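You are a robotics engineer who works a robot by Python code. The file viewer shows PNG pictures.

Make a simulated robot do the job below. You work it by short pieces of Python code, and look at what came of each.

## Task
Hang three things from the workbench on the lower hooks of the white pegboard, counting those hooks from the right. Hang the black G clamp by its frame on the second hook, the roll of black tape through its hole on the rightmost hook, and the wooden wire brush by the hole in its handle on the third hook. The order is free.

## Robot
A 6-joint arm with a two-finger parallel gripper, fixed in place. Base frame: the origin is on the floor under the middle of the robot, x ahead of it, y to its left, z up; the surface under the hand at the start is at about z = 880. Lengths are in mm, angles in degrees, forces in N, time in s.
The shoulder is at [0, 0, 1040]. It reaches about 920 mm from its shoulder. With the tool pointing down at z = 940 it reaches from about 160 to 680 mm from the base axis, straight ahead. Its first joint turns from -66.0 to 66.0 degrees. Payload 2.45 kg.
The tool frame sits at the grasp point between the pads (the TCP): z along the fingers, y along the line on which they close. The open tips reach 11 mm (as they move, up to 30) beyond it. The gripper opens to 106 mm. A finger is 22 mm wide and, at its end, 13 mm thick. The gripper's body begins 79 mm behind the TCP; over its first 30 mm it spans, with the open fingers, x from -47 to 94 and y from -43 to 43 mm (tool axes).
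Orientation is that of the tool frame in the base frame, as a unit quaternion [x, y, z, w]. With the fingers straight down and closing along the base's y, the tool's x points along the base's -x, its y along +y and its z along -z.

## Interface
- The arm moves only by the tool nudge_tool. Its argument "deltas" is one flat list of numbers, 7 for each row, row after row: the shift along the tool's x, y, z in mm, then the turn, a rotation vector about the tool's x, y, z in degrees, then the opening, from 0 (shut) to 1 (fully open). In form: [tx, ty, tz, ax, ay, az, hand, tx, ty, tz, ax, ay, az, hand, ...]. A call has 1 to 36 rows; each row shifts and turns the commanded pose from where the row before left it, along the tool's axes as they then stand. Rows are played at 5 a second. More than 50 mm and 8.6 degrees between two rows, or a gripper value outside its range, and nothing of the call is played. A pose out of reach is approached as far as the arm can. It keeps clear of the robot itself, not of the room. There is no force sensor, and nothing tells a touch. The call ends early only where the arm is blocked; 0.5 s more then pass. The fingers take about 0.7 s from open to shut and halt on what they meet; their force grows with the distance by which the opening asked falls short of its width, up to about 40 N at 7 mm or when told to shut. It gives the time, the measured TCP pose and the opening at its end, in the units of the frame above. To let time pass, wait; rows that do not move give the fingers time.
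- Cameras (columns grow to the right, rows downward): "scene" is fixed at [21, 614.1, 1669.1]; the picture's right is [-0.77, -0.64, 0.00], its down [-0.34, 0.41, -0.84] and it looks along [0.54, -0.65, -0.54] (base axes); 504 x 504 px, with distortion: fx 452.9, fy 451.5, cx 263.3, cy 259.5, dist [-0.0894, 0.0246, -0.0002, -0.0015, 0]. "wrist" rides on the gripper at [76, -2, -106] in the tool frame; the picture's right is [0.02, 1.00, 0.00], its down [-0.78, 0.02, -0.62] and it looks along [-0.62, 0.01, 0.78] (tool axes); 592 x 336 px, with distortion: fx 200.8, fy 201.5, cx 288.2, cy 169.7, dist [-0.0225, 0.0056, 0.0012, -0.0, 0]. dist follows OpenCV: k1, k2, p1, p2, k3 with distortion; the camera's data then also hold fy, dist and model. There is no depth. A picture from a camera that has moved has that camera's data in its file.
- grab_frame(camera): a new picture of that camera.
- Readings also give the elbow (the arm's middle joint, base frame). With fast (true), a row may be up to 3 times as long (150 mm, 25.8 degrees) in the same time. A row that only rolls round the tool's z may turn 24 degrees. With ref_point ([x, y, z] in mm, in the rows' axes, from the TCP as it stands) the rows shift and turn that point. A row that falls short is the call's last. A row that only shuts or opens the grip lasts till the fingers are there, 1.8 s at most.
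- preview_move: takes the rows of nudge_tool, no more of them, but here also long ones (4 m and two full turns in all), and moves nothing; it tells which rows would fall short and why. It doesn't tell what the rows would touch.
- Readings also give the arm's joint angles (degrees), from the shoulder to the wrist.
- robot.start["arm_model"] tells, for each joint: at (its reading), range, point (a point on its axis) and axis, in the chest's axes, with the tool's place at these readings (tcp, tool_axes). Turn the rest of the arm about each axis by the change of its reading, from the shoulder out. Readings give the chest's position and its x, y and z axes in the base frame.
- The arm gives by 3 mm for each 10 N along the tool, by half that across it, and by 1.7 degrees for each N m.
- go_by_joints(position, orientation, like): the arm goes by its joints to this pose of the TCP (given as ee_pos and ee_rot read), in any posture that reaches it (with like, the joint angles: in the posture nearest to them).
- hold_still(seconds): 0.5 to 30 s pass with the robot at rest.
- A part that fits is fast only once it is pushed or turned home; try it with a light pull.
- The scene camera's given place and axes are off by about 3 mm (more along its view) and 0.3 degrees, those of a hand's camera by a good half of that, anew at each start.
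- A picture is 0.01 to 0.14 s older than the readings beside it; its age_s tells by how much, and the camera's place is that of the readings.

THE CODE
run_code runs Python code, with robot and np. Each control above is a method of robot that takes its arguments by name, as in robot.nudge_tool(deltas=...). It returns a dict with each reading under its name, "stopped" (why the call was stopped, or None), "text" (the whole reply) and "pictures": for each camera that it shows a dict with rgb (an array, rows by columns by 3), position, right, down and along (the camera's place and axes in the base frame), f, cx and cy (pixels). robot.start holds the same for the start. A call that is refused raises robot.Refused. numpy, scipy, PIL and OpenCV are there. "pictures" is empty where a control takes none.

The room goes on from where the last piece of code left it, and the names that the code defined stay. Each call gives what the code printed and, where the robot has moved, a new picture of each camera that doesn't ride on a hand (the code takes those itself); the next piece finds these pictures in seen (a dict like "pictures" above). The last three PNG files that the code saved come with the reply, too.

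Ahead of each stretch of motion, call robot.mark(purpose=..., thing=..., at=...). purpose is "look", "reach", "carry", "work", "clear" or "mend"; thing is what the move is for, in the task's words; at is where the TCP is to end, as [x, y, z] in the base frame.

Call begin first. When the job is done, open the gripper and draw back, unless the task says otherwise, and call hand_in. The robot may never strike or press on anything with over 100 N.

Request:
begin()

```text
The code runs in /workdir/runs/start0.
time: 0.0
ee_pos: [265.1, 56.9, 1374.0]
ee_rot: [0.0, 1.0, 0.0, 0.0]
width: 106.0
joint angles: [-12.3, 4.6, 0.0, 30.6, 0.0, 90.0, 12.3]
elbow: [24.5, 5.8, 1349.3]
chest position: [0.2, -0.5, 1040.5]
chest axes: [[1.0, 0.0, 0.0], [0.0, 1.0, 0.0], [0.0, 0.0, 1.0]]
at 0 s; pictures: scene
```

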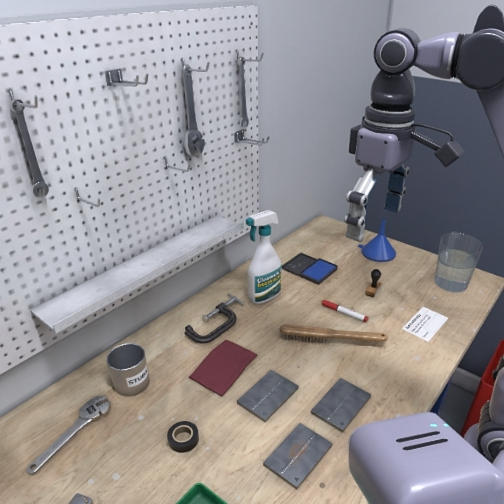

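```python
import cv2, json
from PIL import Image
print(robot.start.keys())
for k,v in robot.start.items():
    if k not in('pictures',): print(k, v)
print({k:(v if k!='rgb' else v.shape) for k,v in robot.start['pictures']['scene'].items()})
w=robot.grab_frame(camera='wrist')
print(w.keys()); print(w['text'])
pw=w['pictures']['wrist']
print({k:(v if k!='rgb' else v.shape) for k,v in pw.items()})
Image.fromarray(pw['rgb']).resize((1184,672),Image.LANCZOS).save('w0.png')
s=robot.grab_frame(camera='scene')['pictures']['scene']
Image.fromarray(s['rgb']).resize((1512,1512),Image.LANCZOS).save('s0.png')
```

```text
dict_keys(['stopped', 'text', 'time', 'ee_pos', 'ee_rot', 'width', 'joint angles', 'elbow', 'chest position', 'chest axes', 'pictures', 'arm_model'])
stopped None
text time: 0.0
ee_pos: [265.1, 56.9, 1374.0]
ee_rot: [0.0, 1.0, 0.0, 0.0]
width: 106.0
joint angles: [-12.3, 4.6, 0.0, 30.6, 0.0, 90.0, 12.3]
elbow: [24.5, 5.8, 1349.3]
chest position: [0.2, -0.5, 1040.5]
chest axes: [[1.0, 0.0, 0.0], [0.0, 1.0, 0.0], [0.0, 0.0, 1.0]]
time 0.0
ee_pos [265.1, 56.9, 1374.0]
ee_rot [0.0, 1.0, 0.0, 0.0]
width 106.0
joint angles [-12.3, 4.6, 0.0, 30.6, 0.0, 90.0, 12.3]
elbow [24.5, 5.8, 1349.3]
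chest position [0.2, -0.5, 1040.5]
chest axes [[1.0, 0.0, 0.0], [0.0, 1.0, 0.0], [0.0, 0.0, 1.0]]
arm_model {'at': [-12.27, 4.57, 0.0, 30.56, -0.01, 89.99, 12.27], 'range': [[-64.0, 64.0], [-52.0, 84.0], [0.0, 0.0], [28.0, 167.0], [-164.0, 164.0], [-115.0, 115.0], [-172.0, 172.0]], 'point': [[0.0, 0.0, -115.0], [0.0, 0.0, 0.0], [7.3, 1.6, 93.3], [24.3, 5.3, 311.0], [167.4, 36.4, 559.0], [265.1, 57.6, 559.0], [265.1, 57.6, 495.0]], 'axis': [[0.0, 0.0, -1.0], [0.0, 0.0, 0.0], [0.0, 0.0, 0.0], [0.0, 0.0, 0.0], [0.9772, 0.2125, 0.0], [-0.2125, 0.9772, -0.0001], [0.0002, -0.0001, -1.0]], 'slides': [False, False, False, False, False, False, False], 'tcp': [265.1, 57.6, 333.0], 'tool_axes': [[-1.0, 0.0, -0.0002], [0.0, 1.0, -0.0001], [0.0002, -0.0001, -1.0]]}
{'position': array([  21. ,  614.1, 1669.1]), 'right': array([-0.7706, -0.6373,  0.    ]), 'down': array([-0.3422,  0.4138, -0.8436]), 'along': array([ 0.5377, -0.6501, -0.537 ]), 'f': 452.9, 'cx': 263.3, 'cy': 259.5, 'fy': 451.5, 'dist': array([-0.0894,  0.0246, -0.0002, -0.0015,  0.    ]), 'model': 'radial', 'age_s': 0.1, 'rgb': (504, 504, 3)}
dict_keys(['stopped', 'text', 'taken', 'pictures'])
taken
{'position': array([ 189.8,   56.5, 1479.3]), 'right': array([-2.210e-02,  9.998e-01,  1.000e-04]), 'down': array([0.783 , 0.0173, 0.6218]), 'along': array([ 0.6217,  0.0138, -0.7832]), 'f': 200.8, 'cx': 288.2, 'cy': 169.7, 'fy': 201.5, 'dist': array([-0.0225,  0.0056,  0.0012, -0.    ,  0.    ]), 'model': 'radial', 'age_s': 0.093, 'rgb': (336, 592, 3)}
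at 0 s; pictures: w0.png, s0.png
```

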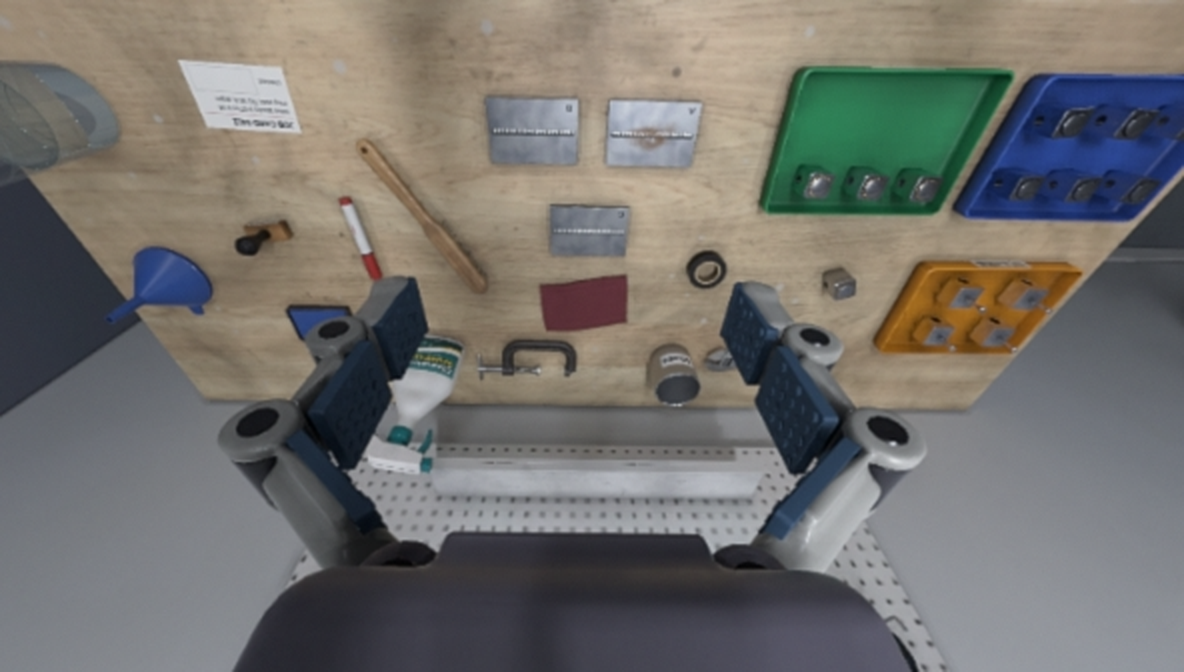

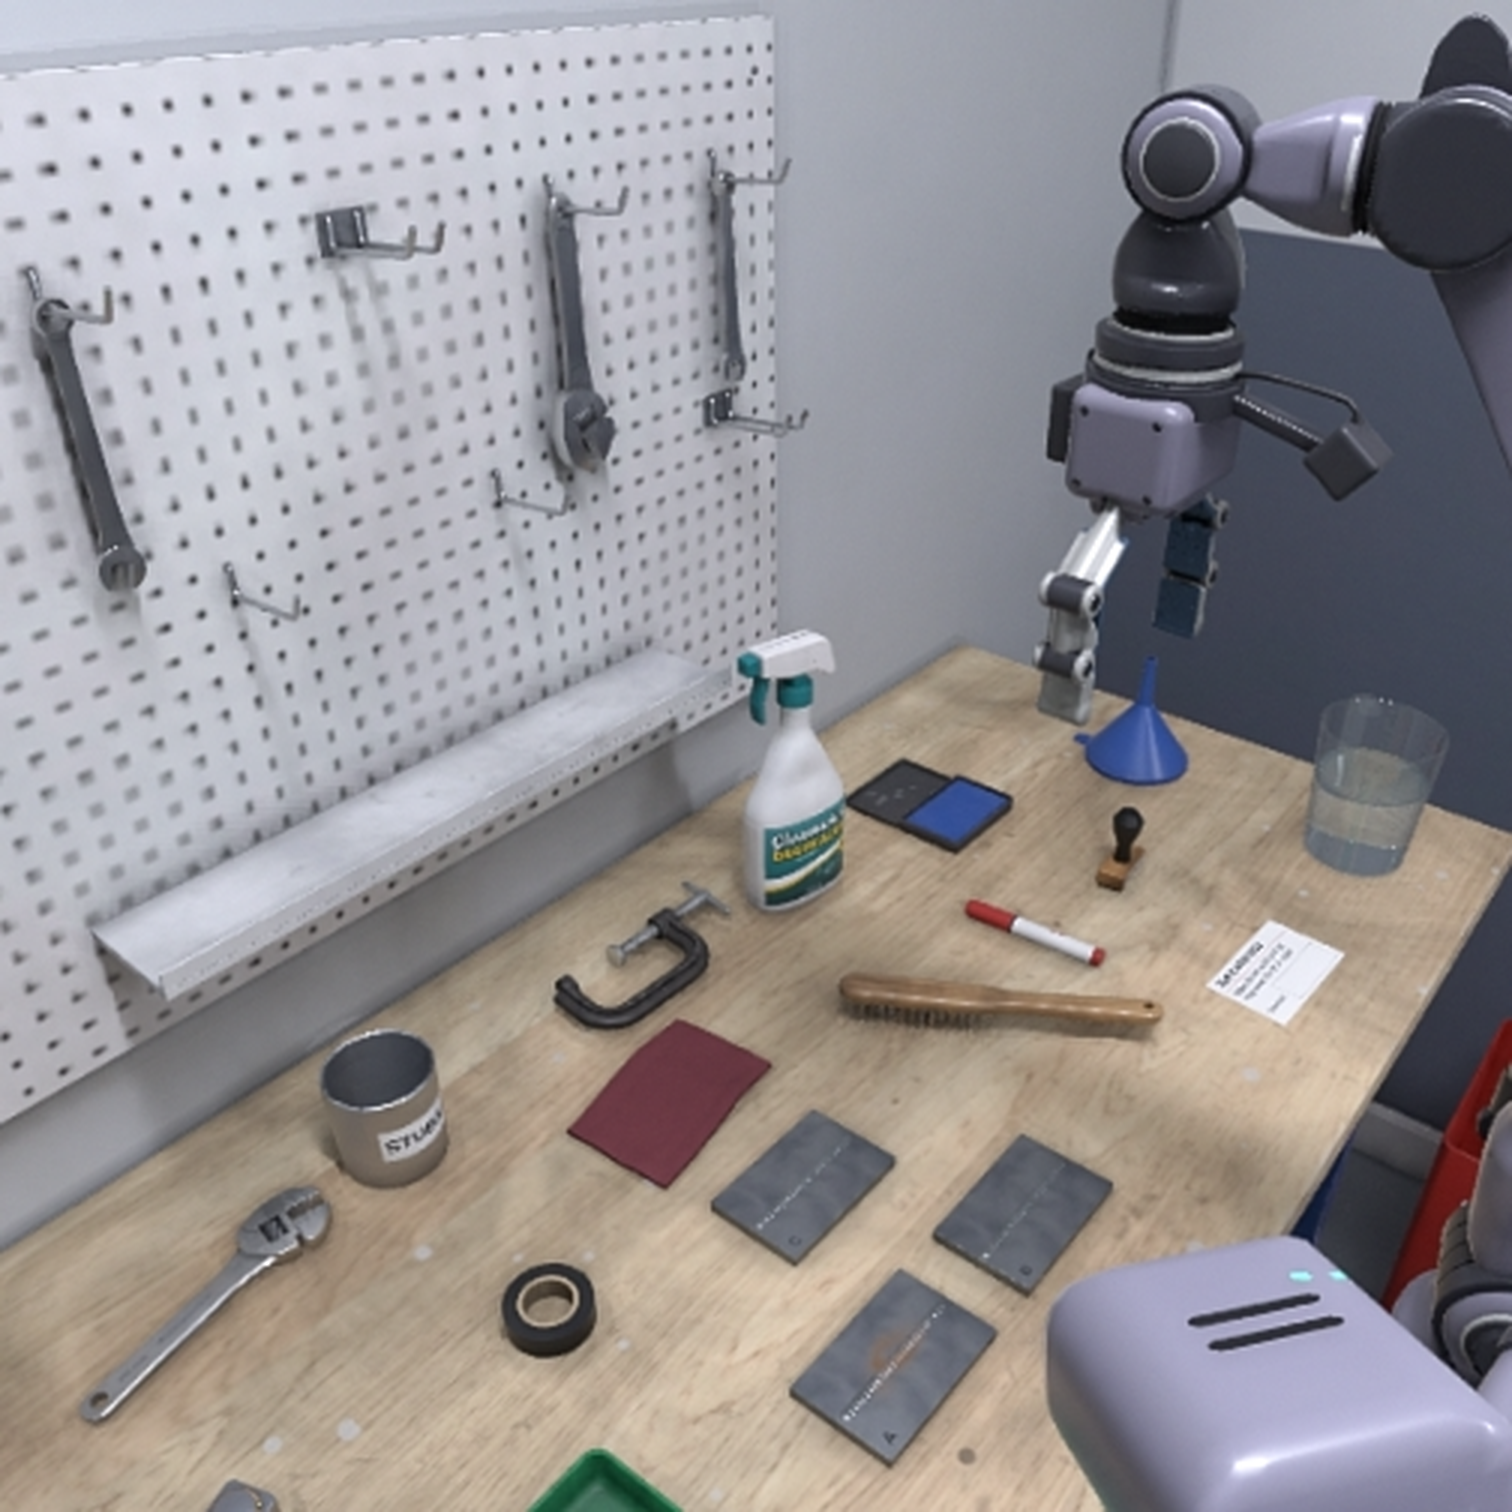

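```python
from scipy.spatial.transform import Rotation as Rot
np.set_printoptions(precision=1,suppress=True)
def Kof(p): return np.array([[p['f'],0,p['cx']],[0,p.get('fy',p['f']),p['cy']],[0,0,1.]])
def Rof(p): return np.stack([p['right'],p['down'],p['along']],1)
def ray(p,u,v):
    xy=cv2.undistortPointsIter(np.array([[[u,v]]],float),Kof(p),np.array(p['dist']),None,None,(3,100,1e-9))[0,0]
    d=Rof(p)@np.array([xy[0],xy[1],1]); return np.array(p['position'],float),d/np.linalg.norm(d)
def onplane(p,u,v,z,ax=2):
    o,d=ray(p,u,v); return o+d*(z-o[ax])/d[ax]
def proj(p,X):
    X=np.atleast_2d(np.array(X,float)); c=(X-p['position'])@Rof(p)
    return cv2.projectPoints(c,np.zeros(3),np.zeros(3),Kof(p),np.array(p['dist']))[0][:,0]
def tri(obs):
    A=np.zeros((3,3));b=np.zeros(3);rs=[]
    for p,u,v in obs:
        o,d=ray(p,u,v);M=np.eye(3)-np.outer(d,d);A+=M;b+=M@o;rs.append((o,M))
    X=np.linalg.solve(A,b); return X,[round(float(np.linalg.norm(M@(X-o))),1) for o,M in rs]
def crop(p,box,sc,name,grid=10,pts=None):
    x0,y0,x1,y1=box
    im=np.ascontiguousarray(p['rgb'])
    M=np.array([[sc,0,-(x0)*sc],[0,sc,-(y0)*sc]],float)
    out=cv2.warpAffine(im,M,(int((x1-x0)*sc),int((y1-y0)*sc)),flags=cv2.INTER_CUBIC)
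    if grid:
        for x in range(int(np.ceil(x0/grid))*grid,int(x1),grid):
            X=int((x-x0)*sc); cv2.line(out,(X,0),(X,8),(255,255,0),1); cv2.putText(out,str(x),(X+2,20),0,0.4,(255,0,0),1)
        for y in range(int(np.ceil(y0/grid))*grid,int(y1),grid):
            Y=int((y-y0)*sc); cv2.line(out,(0,Y),(8,Y),(255,255,0),1); cv2.putText(out,str(y),(10,Y+4),0,0.4,(255,0,0),1)
    if pts is not None:
        for u,v in pts: cv2.circle(out,(int(round((u-x0)*sc)),int(round((v-y0)*sc))),2,(255,0,0),-1)
    if name: Image.fromarray(out).save(name)
    return out
S0=s;W0=pw
crop(S0,(225,120,285,160),16,'a.png')
crop(S0,(150,145,210,185),16,'b.png')
crop(S0,(60,175,120,215),16,'c.png')
```

```text
at 0 s; pictures: a.png, b.png, c.png
```

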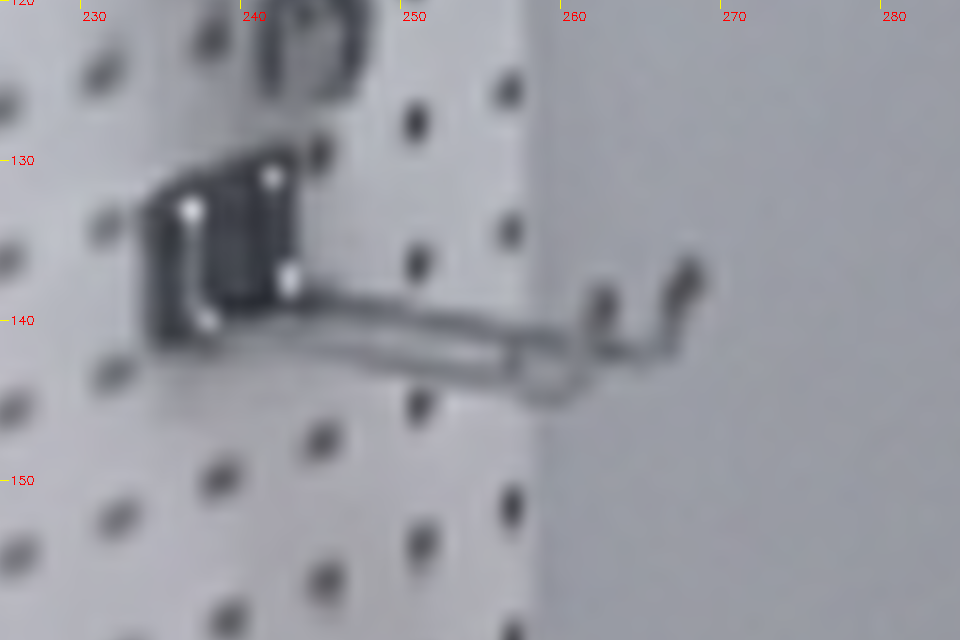

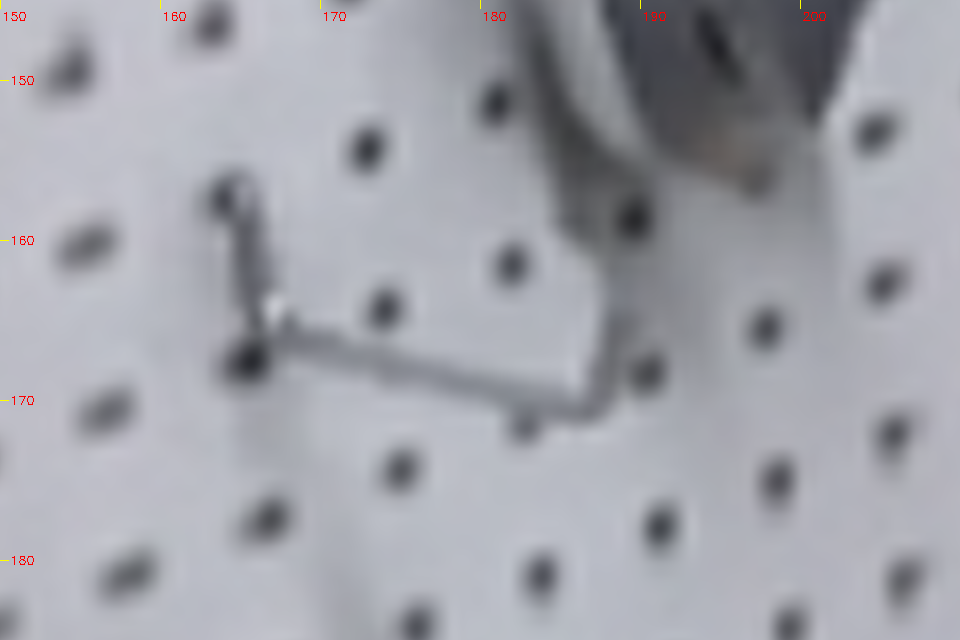

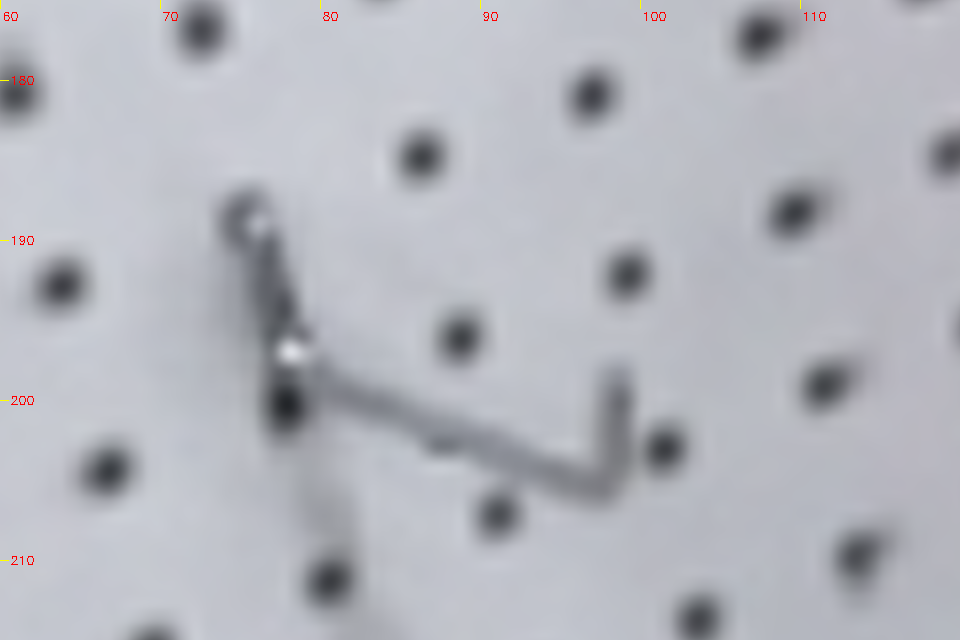

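```python
crop(W0,(160,55,280,205),7,'a.png')
crop(S0,(170,280,400,360),6,'b.png')
crop(W0,(190,110,400,270),6,'c.png')
```

```text
at 0 s; pictures: a.png, b.png, c.png
```

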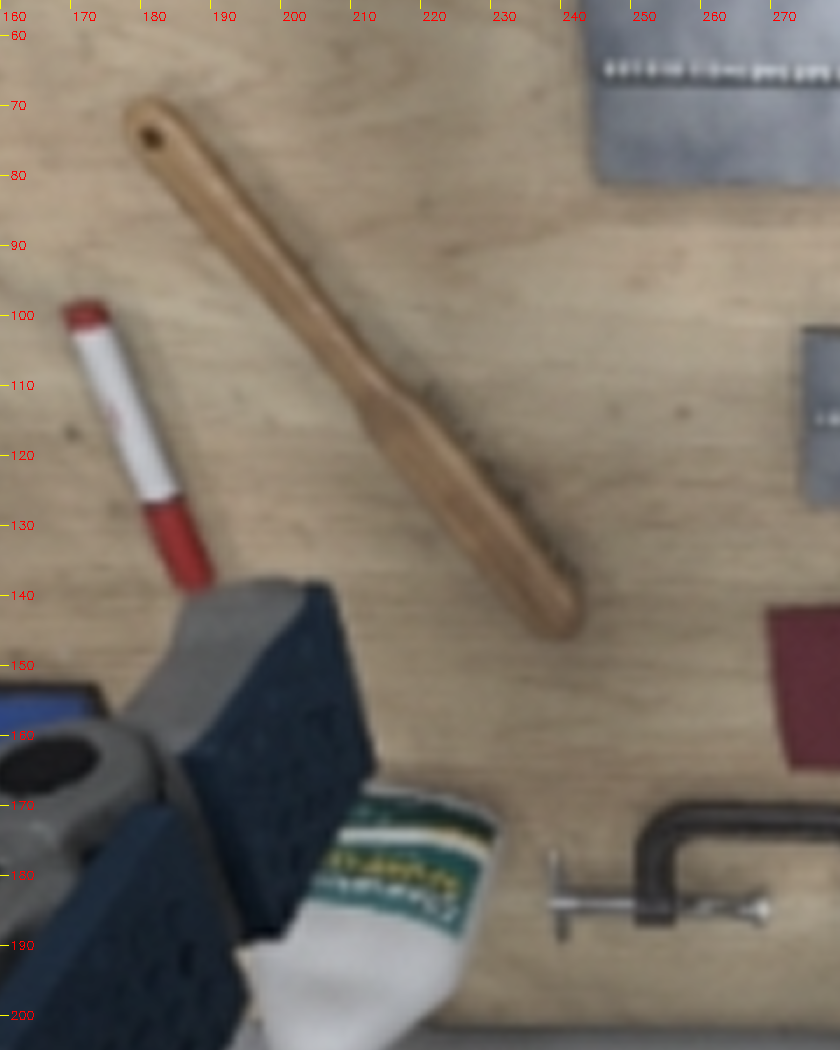

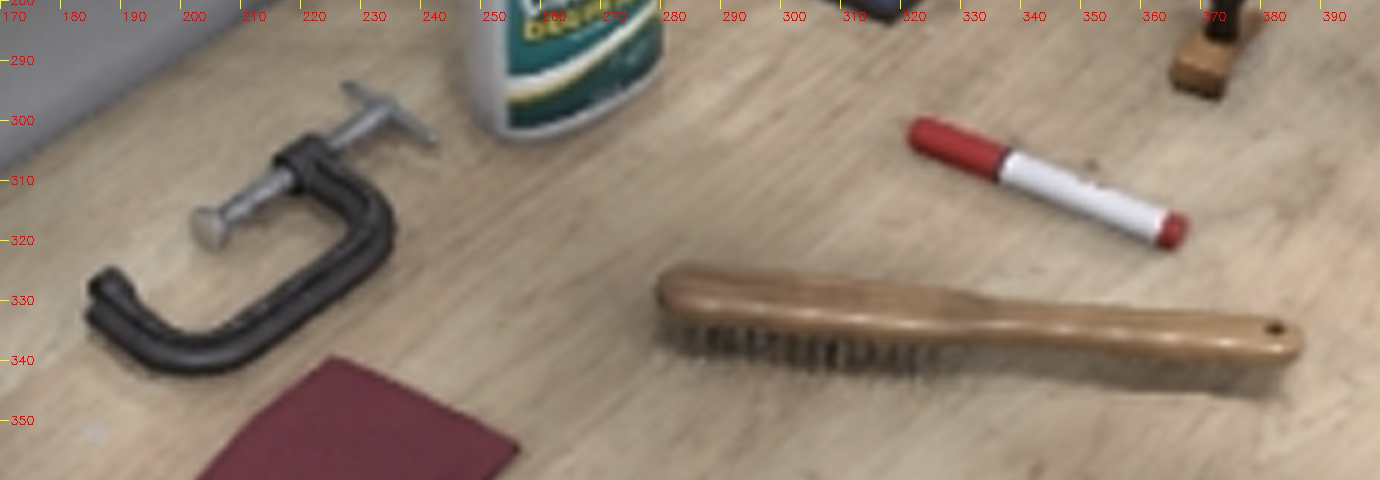

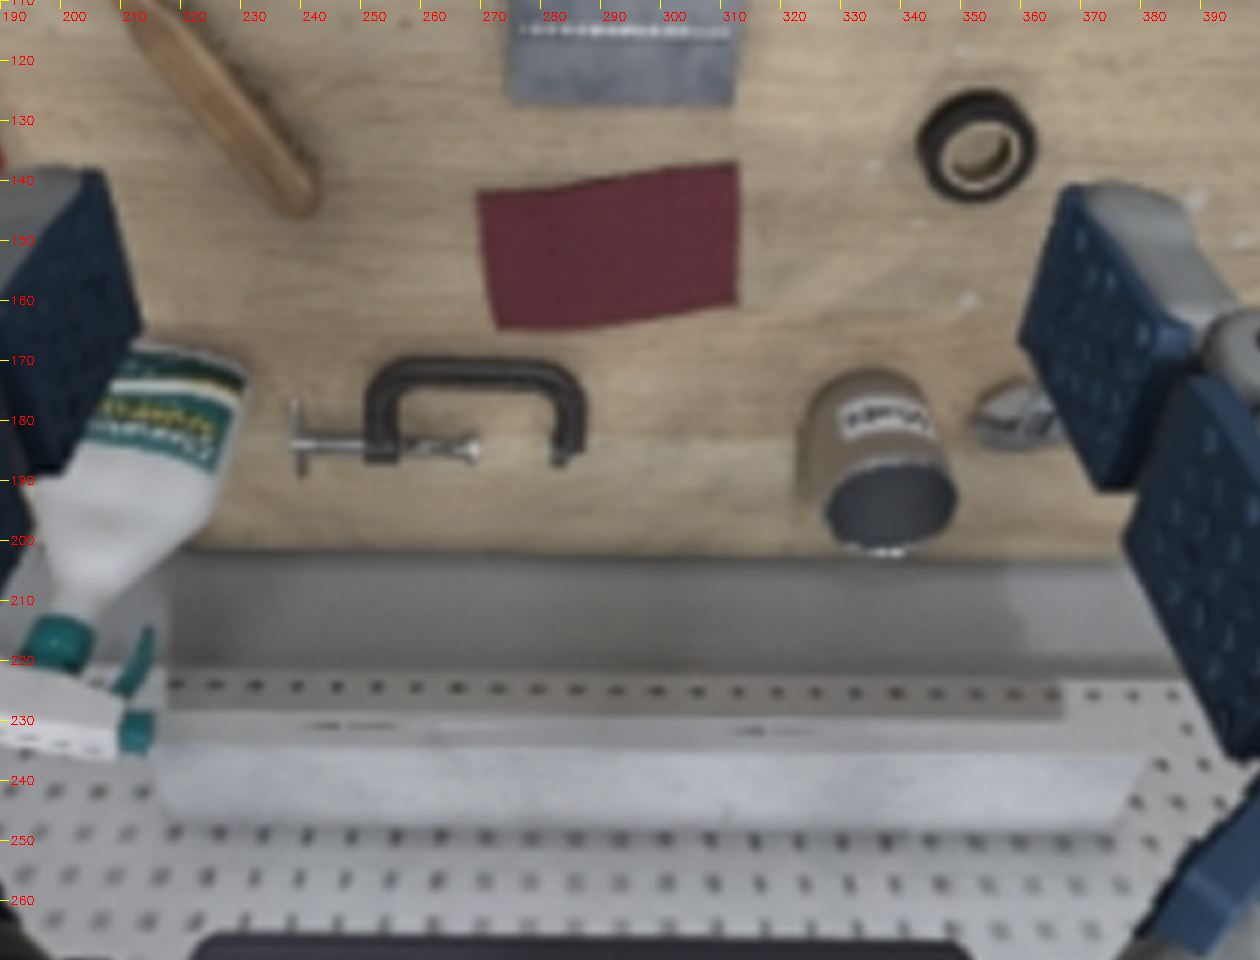

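```python
crop(S0,(160,410,210,460),14,'a.png')
crop(W0,(335,115,375,155),16,'b.png')
def T(n,a,b):
    X,r=tri([(S0,*a),(W0,*b)]);print(n,X,r);return X
T('brush hole',(382.5,334.7),(181.5,74.5))
T('clamp screw end',(205,318),(268.5,185))
T('clamp T',(235,298.5),(239.5,183.7))
T('clamp boss',(221,306.5),(253.5,184.5))
T('pad corner',(225.5,339.5),(272.7,164.7))
T('pad corner',(256.7,354.7),(269.7,141.7))
T('pad corner',(221.5,395),(313,137))
T('pad corner',(189.3,376.7),(313,160.7))
T('tape',(182.8,432.7),(352.9,135.6))
T('shelf back left',(31,309.7),(376,248.5))
T('shelf front left',(54,326),(382,236))
T('shelf back right',(220,216),(218.5,247))
T('plate C corner',(271,369.7),(275,127))
T('plate B corner',(370.5,394.3),(243,48))
```

```text
brush hole [ 326.8 -222.4  912. ] [1.2, 1.2]
clamp screw end [741.6 -10.6 883.9] [0.7, 0.7]
clamp T [ 739.1 -127.2  882.3] [0.4, 0.4]
clamp boss [738.4 -70.2 887.5] [0.4, 0.4]
pad corner [648.    8.1 873.4] [0.0, 0.0]
pad corner [548.7   0.4 874.9] [1.0, 1.0]
pad corner [526.  148.4 876.4] [0.8, 0.8]
pad corner [622.1 157.7 877.9] [0.6, 0.6]
tape [509.  277.8 890.7] [0.4, 0.4]
shelf back left [ 824.6  374.6 1106.6] [0.8, 0.8]
shelf front left [ 743.6  369.3 1108.1] [3.1, 3.1]
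shelf back right [ 821.1 -166.  1107.1] [3.1, 3.1]
plate C corner [489.1  19.9 879. ] [0.3, 0.3]
plate B corner [266.9 -58.  883.7] [1.0, 1.0]
at 0 s; pictures: a.png, b.png
```

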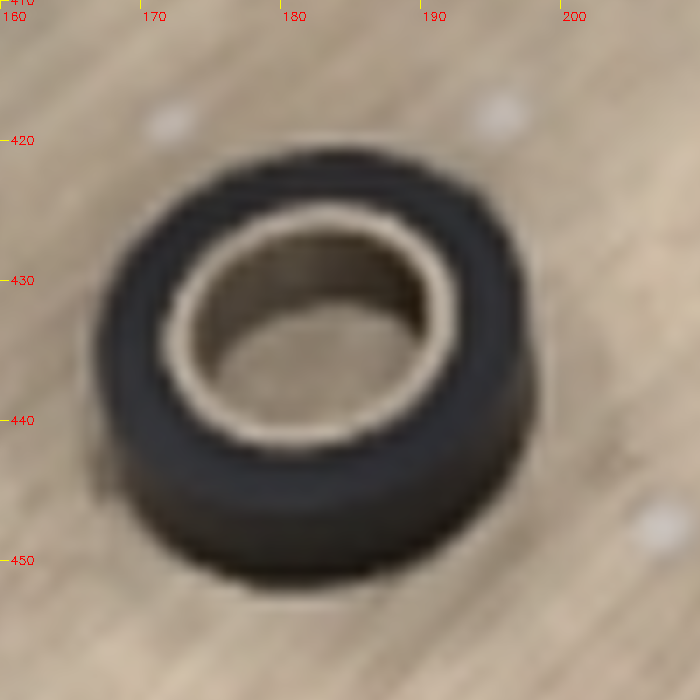

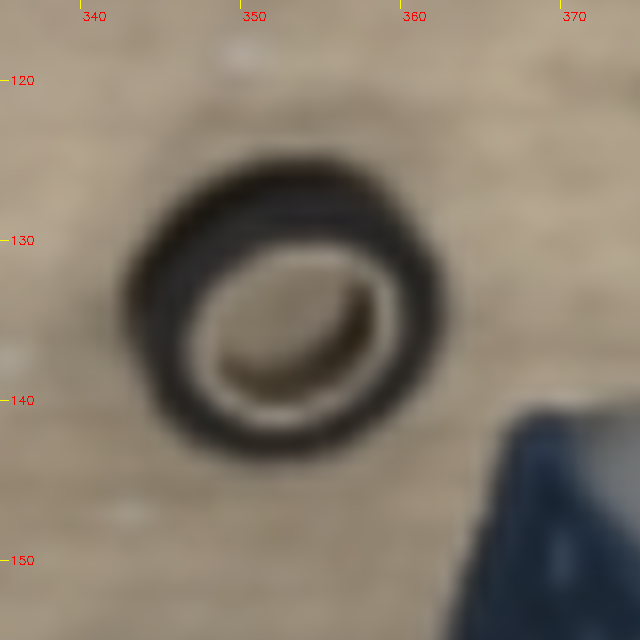

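```python
from scipy import ndimage as ndi
from scipy.optimize import least_squares
# average several frames for lower grain
def avg(cam,n=6):
    ps=[robot.grab_frame(camera=cam)['pictures'][cam] for i in range(n)]
    p=dict(ps[-1]); p['rgb']=np.mean([q['rgb'].astype(float) for q in ps],0).round().astype(np.uint8); return p
def rectify(p,x,yr,zr,sc=2,name=None):
    ys=np.arange(yr[0],yr[1],-1/sc); zs=np.arange(zr[0],zr[1],-1/sc)
    Y,Z=np.meshgrid(ys,zs); P=np.stack([np.full(Y.size,x),Y.ravel(),Z.ravel()],1)
    uv=proj(p,P).reshape(*Y.shape,2).astype(np.float32)
    out=cv2.remap(np.ascontiguousarray(p['rgb']),uv[...,0],uv[...,1],cv2.INTER_CUBIC)
    for y in range(int(yr[0])//50*50,int(yr[1]),-50):
        X=int((yr[0]-y)*sc); cv2.line(out,(X,0),(X,8),(255,0,0),1); cv2.putText(out,str(y),(X+2,20),0,0.4,(255,0,0),1)
    for z in range(int(zr[0])//50*50,int(zr[1]),-50):
        X=int((zr[0]-z)*sc); cv2.line(out,(0,X),(8,X),(255,0,0),1); cv2.putText(out,str(z),(10,X+4),0,0.4,(255,0,0),1)
    if name: Image.fromarray(out).save(name)
    return out
rectify(S0,820,(450,-350),(1720,1000),1.6,'a.png')
def dots(p,mask=None,thr=12,s1=0.9,s2=3.0):
    g=p['rgb'].astype(float).mean(2)
    d=ndi.gaussian_filter(g,s2)-ndi.gaussian_filter(g,s1)
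    mx=(d==ndi.maximum_filter(d,5))&(d>thr)
    if mask is not None: mx&=mask
    out=[]
    for v,u in zip(*np.nonzero(mx)):
        if 2<u<g.shape[1]-3 and 2<v<g.shape[0]-3:
            a=d[v,u-1:u+2];b=d[v-1:v+2,u]
            out.append((u+0.5*(a[0]-a[2])/(a[0]-2*a[1]+a[2]),v+0.5*(b[0]-b[2])/(b[0]-2*b[1]+b[2])))
    return np.array(out)
m=np.zeros((504,504),np.uint8); cv2.fillPoly(m,[np.array([(0,30),(256,8),(257,205),(215,212),(25,305),(0,320)])],1)
D=dots(S0,m>0);print(len(D))
crop(S0,(0,0,270,380),4,'b.png',grid=50,pts=D)
```

```text
575
at 0 s; pictures: a.png, b.png
```

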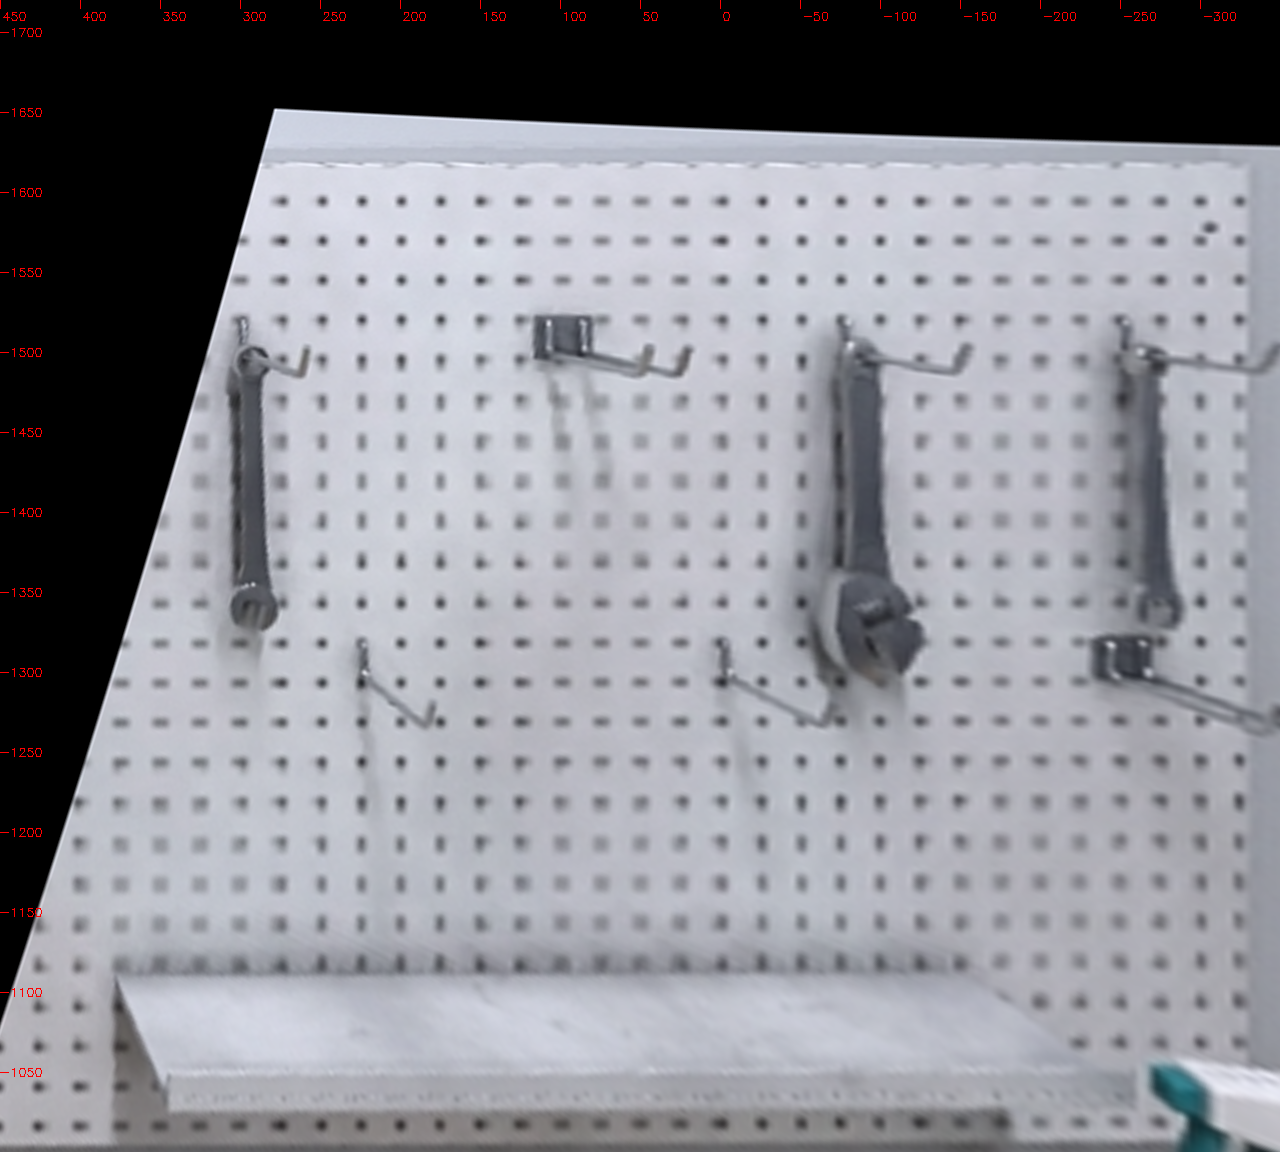

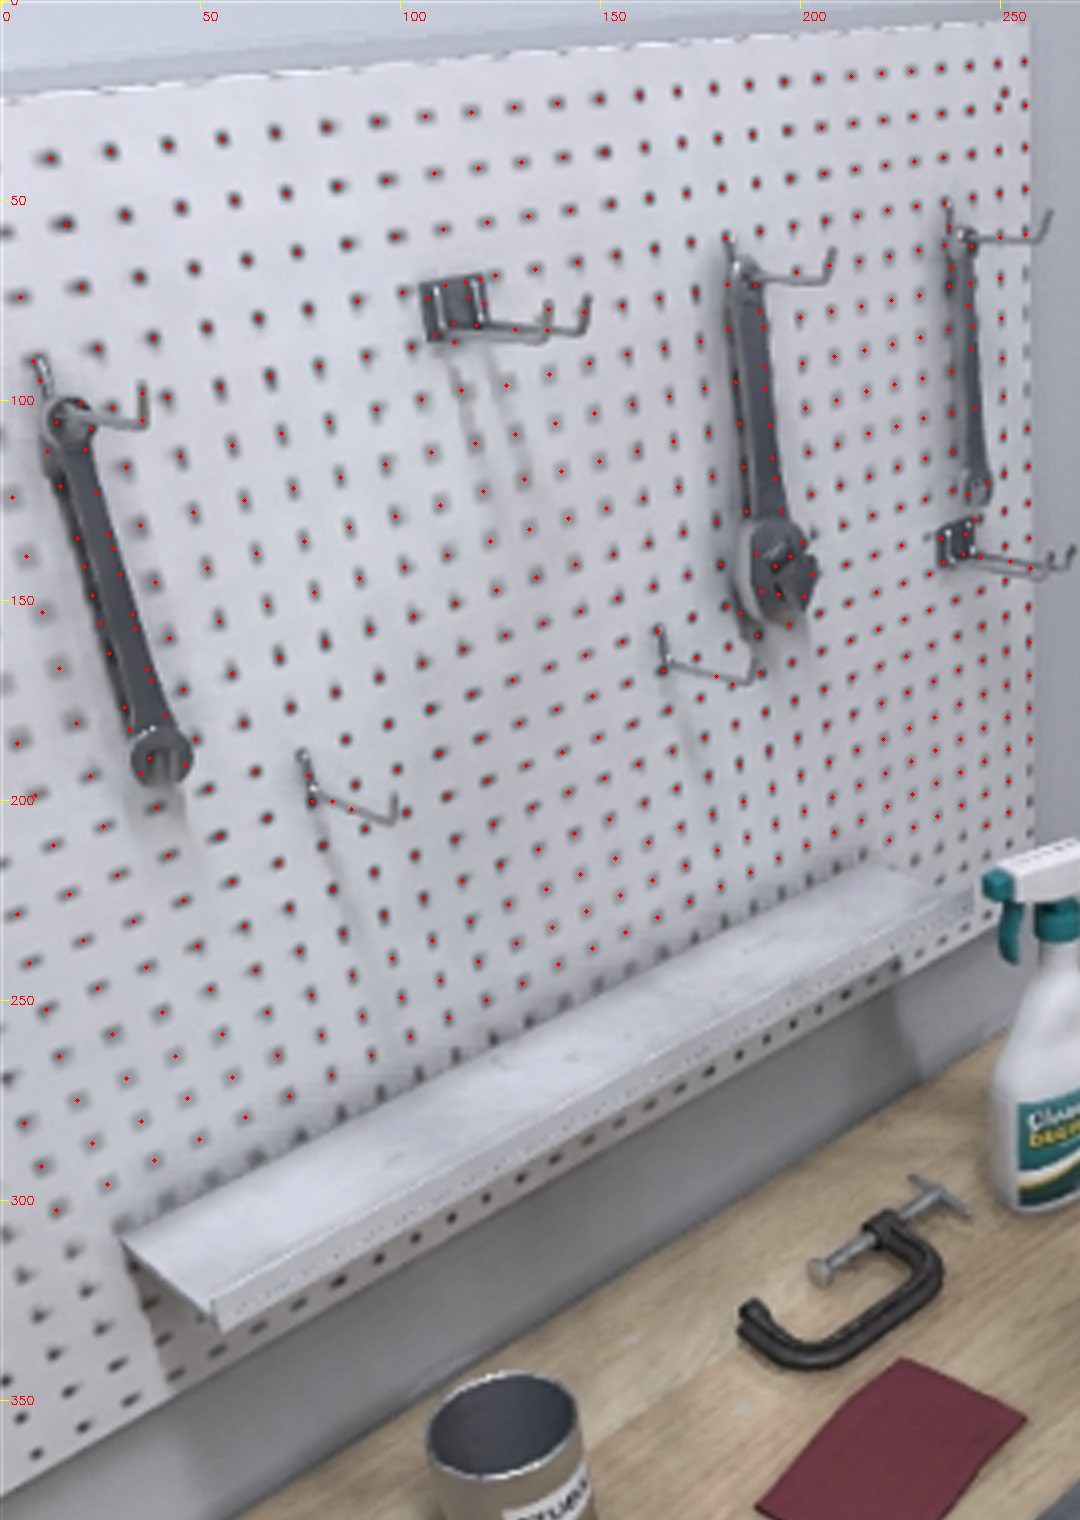

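```python
W0=avg('wrist',8); S0=avg('scene',8)
rectify(W0,822,(600,-400),(1300,950),1.4,'a.png')
crop(W0,(130,200,490,336),4,'b.png',grid=20)
```

```text
at 0 s; pictures: a.png, b.png
```

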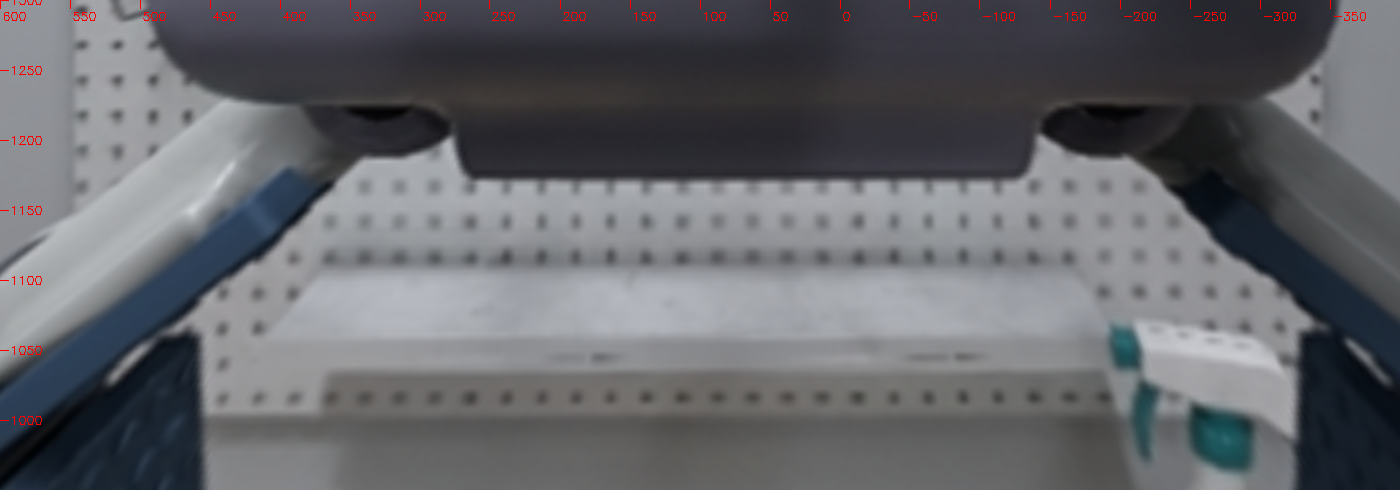

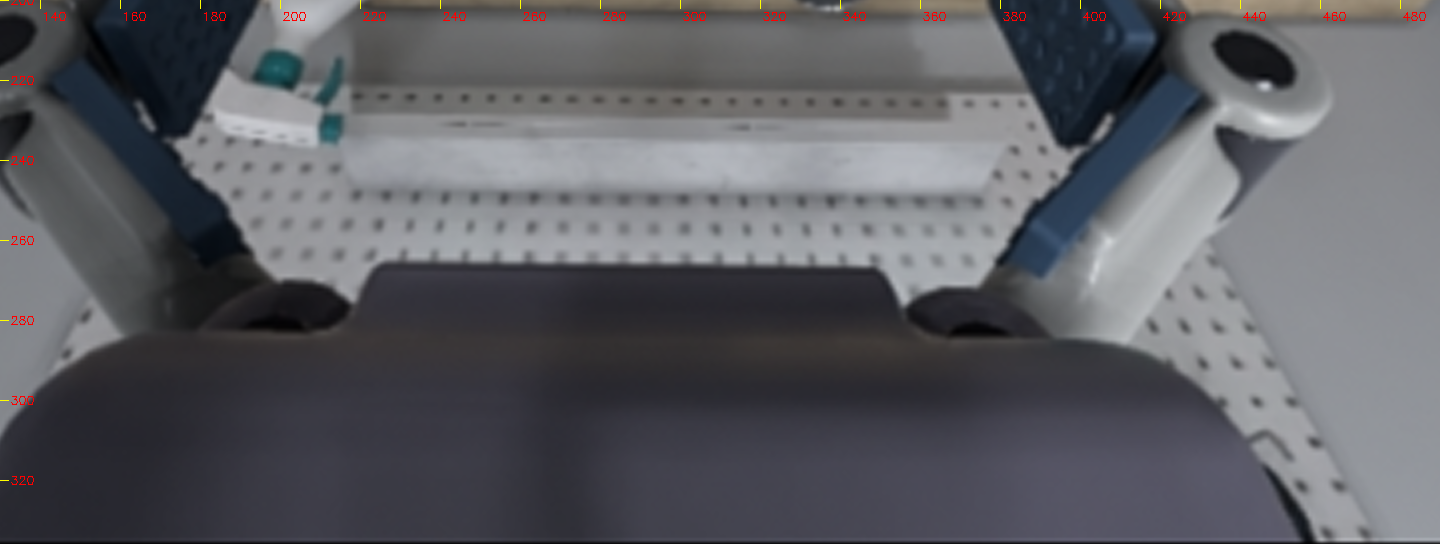

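```python
def corr(p,c):
    # c: 3 translation (cam axes, mm), 3 rotation (cam axes, deg)
    R=Rof(p); U,_,Vt=np.linalg.svd(R); R=U@Vt
    q=dict(p); q['position']=np.array(p['position'])+R@c[:3]
    R2=R@Rot.from_rotvec(np.radians(c[3:6])).as_matrix()
    q['right'],q['down'],q['along']=R2[:,0],R2[:,1],R2[:,2]; return q
def assign(p,D,x,y0,z0,pitch,tol=0.2):
    P=np.array([onplane(p,u,v,x,0) for u,v in D])
    ij=np.stack([(P[:,1]-y0)/pitch,(P[:,2]-z0)/pitch],1); r=np.round(ij)
    ok=(np.abs(ij-r).max(1)<tol); return D[ok],r[ok],ij-r
m=np.zeros((504,504),np.uint8); cv2.fillPoly(m,[np.array([(0,30),(256,8),(257,205),(215,208),(25,300),(30,335),(0,365)])],1)
DS=dots(S0,m>0)
dS,iS,e=assign(S0,DS,820,-0.5,1319,24.98,0.13);print(len(DS),len(dS),np.median(e,0)*25)
m=np.zeros((336,592),np.uint8)
cv2.fillPoly(m,[np.array([(217,221),(390,223),(390,228),(217,226)])],1)
cv2.fillPoly(m,[np.array([(190,252),(385,254),(385,261),(190,259)])],1)
cv2.fillPoly(m,[np.array([(416,278),(438,262),(472,334),(460,334),(440,300)])],1)
cv2.fillPoly(m,[np.array([(180,238),(212,239),(212,250),(186,250)])],1)
DW=dots(W0,m>0,thr=8)
dW,iW,e=assign(W0,DW,822,364-15*25.1,1016+12*25.1,25.1,0.25);print(len(DW),len(dW),np.median(e,0)*25)
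pairs=[((382.5,334.7),(181.5,74.5)),((225.5,339.5),(272.7,164.7)),((256.7,354.7),(269.7,141.7)),((221.5,395),(313,137)),((189.3,376.7),(313,160.7)),((182.2,433.2),(353.3,135.8)),((195.7,418.3),(343,147)),((207.3,447.7),(350.2,118.6)),((235,298.5),(239.8,183.7))]
def board(b,ij):
    x,y0,z0,pt,yaw=b
    return np.stack([x+np.radians(yaw)*ij[:,0]*pt,y0+ij[:,0]*pt,z0+ij[:,1]*pt],1)
def res(v,ps=0.05):
    cs,cw,b=v[:6],v[6:12],v[12:17]; S=corr(S0,cs);W=corr(W0,cw)
    r=[(proj(S,board(b,iS))-dS).ravel()/0.6,(proj(W,board(b,iW))-dW).ravel()/0.4,cs/np.array([3,3,5,.3,.3,.3]),cw/np.array([1.7,1.7,3,.17,.17,.17]),[(b[3]-25.4)/ps,b[4]/0.2]]
    for a,c in pairs:
        X,_=tri([(S,*a),(W,*c)]); r+= [(proj(S,X)[0]-a)/0.6,(proj(W,X)[0]-c)/0.6]
    return np.concatenate(r)
np.set_printoptions(precision=2)
for ps in (2,0.01):
    o=least_squares(res,np.r_[np.zeros(12),833,-10,1313,25.4,0],loss='soft_l1',args=(ps,));print(o.x,np.sqrt(np.mean(o.fun**2)))
cs,cw,B=o.x[:6],o.x[6:12],o.x[12:]
S=corr(S0,cs);W=corr(W0,cw)
for a,c in pairs: print(tri([(S,*a),(W,*c)]))
```

```text
583 508 [0.2 0.1]
75 73 [0.2 0.9]
[   0.94    1.77    0.02    0.05    0.22    0.11   -0.03    0.59   -0.26
    0.36   -0.07   -0.01  829.17  -14.34 1312.52   25.5    -0.09] 0.6323852632384809
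[   1.48    1.43    1.76    0.05    0.23    0.12    0.22    0.61   -0.39
    0.37   -0.06   -0.01  826.54  -13.7  1313.26   25.4    -0.08] 0.6324234368395997
(array([ 321.96, -222.02,  914.17]), [0.3, 0.3])
(array([639.35,   8.03, 878.31]), [0.3, 0.3])
(array([541.44,   0.38, 879.33]), [0.9, 0.9])
(array([519.71, 147.12, 880.05]), [1.0, 1.0])
(array([614.7 , 156.12, 881.84]), [0.2, 0.2])
(array([503.93, 277.08, 893.7 ]), [0.4, 0.4])
(array([515.51, 240.88, 914.96]), [15.8, 15.8])
(array([452.06, 260.37, 875.38]), [0.0, 0.0])
(array([ 726.04, -123.41,  890.47]), [0.0, 0.0])
at 0 s; pictures: none, as the robot has not moved
```

```python
pairs=[((382.5,334.7),(181.5,74.5)),((225.5,339.5),(272.7,164.7)),((256.7,354.7),(269.7,141.7)),((221.5,395),(313,137)),((189.3,376.7),(313,160.7)),((182.2,433.2),(353.3,135.8)),((207.3,447.7),(350.2,118.6)),((235,298.5),(239.8,183.7))]
o=least_squares(res,o.x,loss='soft_l1',args=(0.01,));print(o.x,np.sqrt(np.mean(o.fun**2)))
cs,cw,B=o.x[:6],o.x[6:12],o.x[12:]
S=corr(S0,cs);W=corr(W0,cw)
for a,c in pairs: print(tri([(S,*a),(W,*c)]))
print('hook3 hole',onplane(S,77.8,200.5,B[0],0),'hook2',onplane(S,165.5,167.5,B[0],0))
y3=B[1]+9*25.4;y2=B[1];y1=B[1]-10*25.4
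for n,y,pts in(('h3',y3,[(78.3,197),(97.8,205.6),(98.6,198.3)]),('h2',y2,[(167,165.5),(187,170.8),(189,164.5)])):
    print(n,[onplane(S,*p,y,1) for p in pts])
for p in [(237,133),(242,131),(238,140),(243,137.5)]: print(onplane(S,*p,B[0]-4,0))
for p in [(234,133),(243.5,129.3)]: print(onplane(S,*p,B[0]-1,0))
for y,pts in((y1+10,[(260,145),(262.8,138.3)]),(y1-10,[(266.3,142.3),(268.3,136.5)])): print([onplane(S,*p,y,1) for p in pts])
crop(S0,(225,120,285,160),16,'a.png')
crop(S0,(95,60,160,100),16,'b.png')
```

```text
[   1.6     1.31    1.77    0.04    0.23    0.11    0.25    0.6    -0.3
    0.36   -0.06   -0.01  826.6   -13.75 1313.29   25.4    -0.08] 0.45252972137641756
(array([ 321.95, -221.86,  914.45]), [0.2, 0.2])
(array([639.35,   8.02, 878.42]), [0.2, 0.2])
(array([541.43,   0.37, 879.47]), [0.9, 0.9])
(array([519.72, 147.08, 880.16]), [0.9, 0.9])
(array([614.71, 156.08, 881.93]), [0.2, 0.2])
(array([503.96, 277.01, 893.77]), [0.4, 0.4])
(array([452.09, 260.31, 875.47]), [0.1, 0.1])
(array([ 726.04, -123.41,  890.57]), [0.0, 0.0])
hook3 hole [ 826.6   214.79 1287.19] hook2 [ 826.6   -13.78 1288.05]
h3 [array([ 821.02,  214.85, 1296.49]), array([ 751.34,  214.85, 1298.39]), array([ 742.82,  214.85, 1316.03])]
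h2 [array([ 820.18,  -13.75, 1294.46]), array([ 751.79,  -13.75, 1298.08]), array([ 743.26,  -13.75, 1314.81])]
[ 822.6  -257.36 1313.09]
[ 822.6  -277.23 1313.92]
[ 822.6  -260.47 1293.31]
[ 822.6  -280.62 1295.3 ]
[ 825.6  -249.   1314.47]
[ 825.6  -286.72 1315.84]
[array([ 744.14, -257.75, 1296.49]), array([ 734.84, -257.75, 1315.96])]
[array([ 739.58, -277.75, 1299.61]), array([ 733.06, -277.75, 1316.24])]
at 0 s; pictures: a.png, b.png
```

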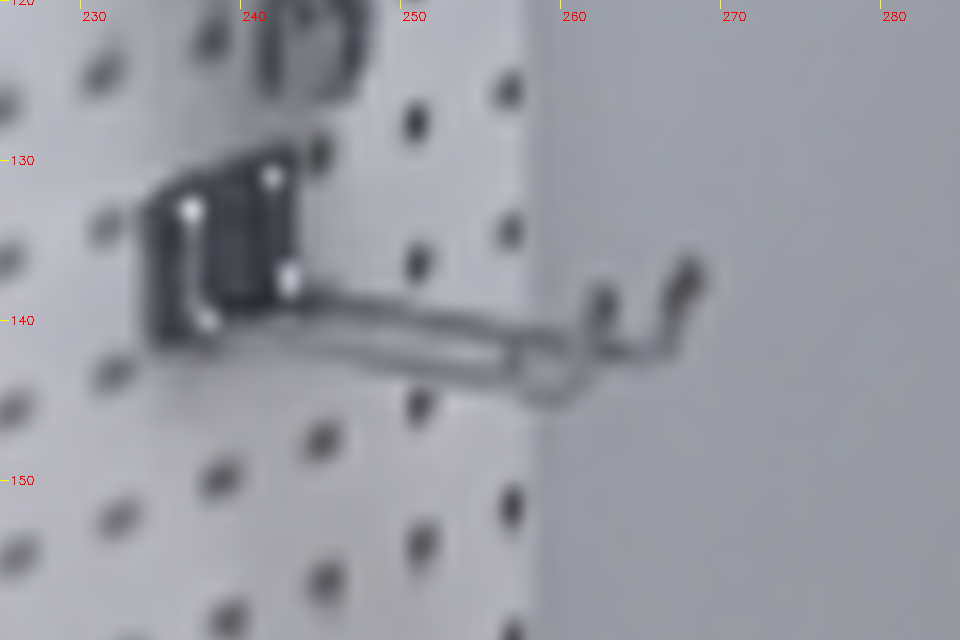

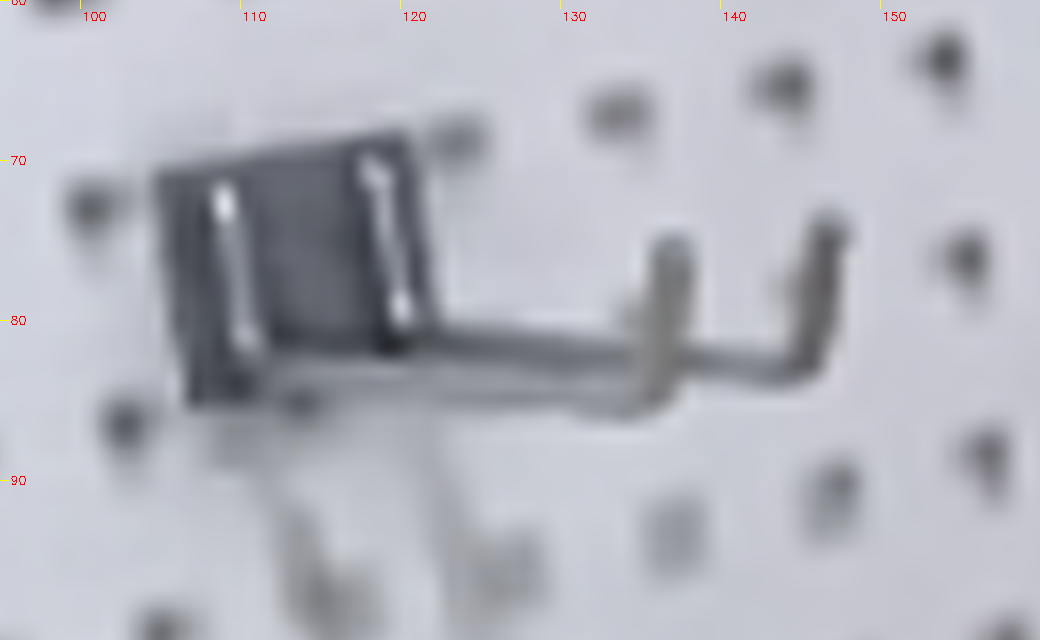

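```python
print('upper double')
for p in [(109,72.7),(118.4,70.8),(110.3,81),(120.2,79.3)]: print(onplane(S,*p,B[0]-4,0))
for p in [(104.8,70.8),(120.3,68.2)]: print(onplane(S,*p,B[0]-1,0))
for x in (735,742): print([onplane(S,*p,x,0) for p in [(137,75.3),(146.8,73.8),(262.7,138.5),(268.2,136.7)]])
def rectz(p,z,xr,yr,sc=4,name=None,g=10):
    xs=np.arange(xr[0],xr[1],-1/sc); ys=np.arange(yr[0],yr[1],-1/sc)
    Y,X=np.meshgrid(ys,xs); P=np.stack([X.ravel(),Y.ravel(),np.full(Y.size,z)],1)
    uv=proj(p,P).reshape(*Y.shape,2).astype(np.float32)
    out=cv2.remap(np.ascontiguousarray(p['rgb']),uv[...,0],uv[...,1],cv2.INTER_CUBIC)
    for y in range(int(yr[0])//g*g,int(yr[1]),-g):
        X=int((yr[0]-y)*sc); cv2.line(out,(X,0),(X,8),(255,0,0),1); cv2.putText(out,str(y),(X+2,20),0,0.4,(255,0,0),1)
    for z in range(int(xr[0])//g*g,int(xr[1]),-g):
        X=int((xr[0]-z)*sc); cv2.line(out,(0,X),(8,X),(255,0,0),1); cv2.putText(out,str(z),(10,X+4),0,0.4,(255,0,0),1)
    if name: Image.fromarray(out).save(name)
    return out
def sv(ims,name,ax=1): Image.fromarray(np.concatenate(ims,ax)).save(name)
sv([rectz(q,896,(550,460),(322,232),8) for q in (S,W)],'a.png')
sv([rectz(q,889,(780,640),(70,-150),5) for q in (S,W)],'b.png',0)
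sv([rectz(q,915,(530,290),(-50,-250),3.6,g=20) for q in (S,W)],'c.png')
```

```text
upper double
[ 822.6    98.46 1515.67]
[ 822.6    76.92 1516.09]
[ 822.6    98.44 1500.21]
[ 822.6    75.64 1499.83]
[ 825.6   105.04 1519.85]
[ 825.6    69.74 1519.68]
[array([ 735.  ,   97.9 , 1519.45]), array([ 735.  ,   75.96, 1518.88]), array([ 735.  , -257.54, 1315.46]), array([ 735.  , -279.77, 1314.86])]
[array([ 742.  ,   92.86, 1518.01]), array([ 742.  ,   70.7 , 1517.43]), array([ 742.  , -266.07, 1312.02]), array([ 742.  , -288.51, 1311.41])]
at 0 s; pictures: a.png, b.png, c.png
```

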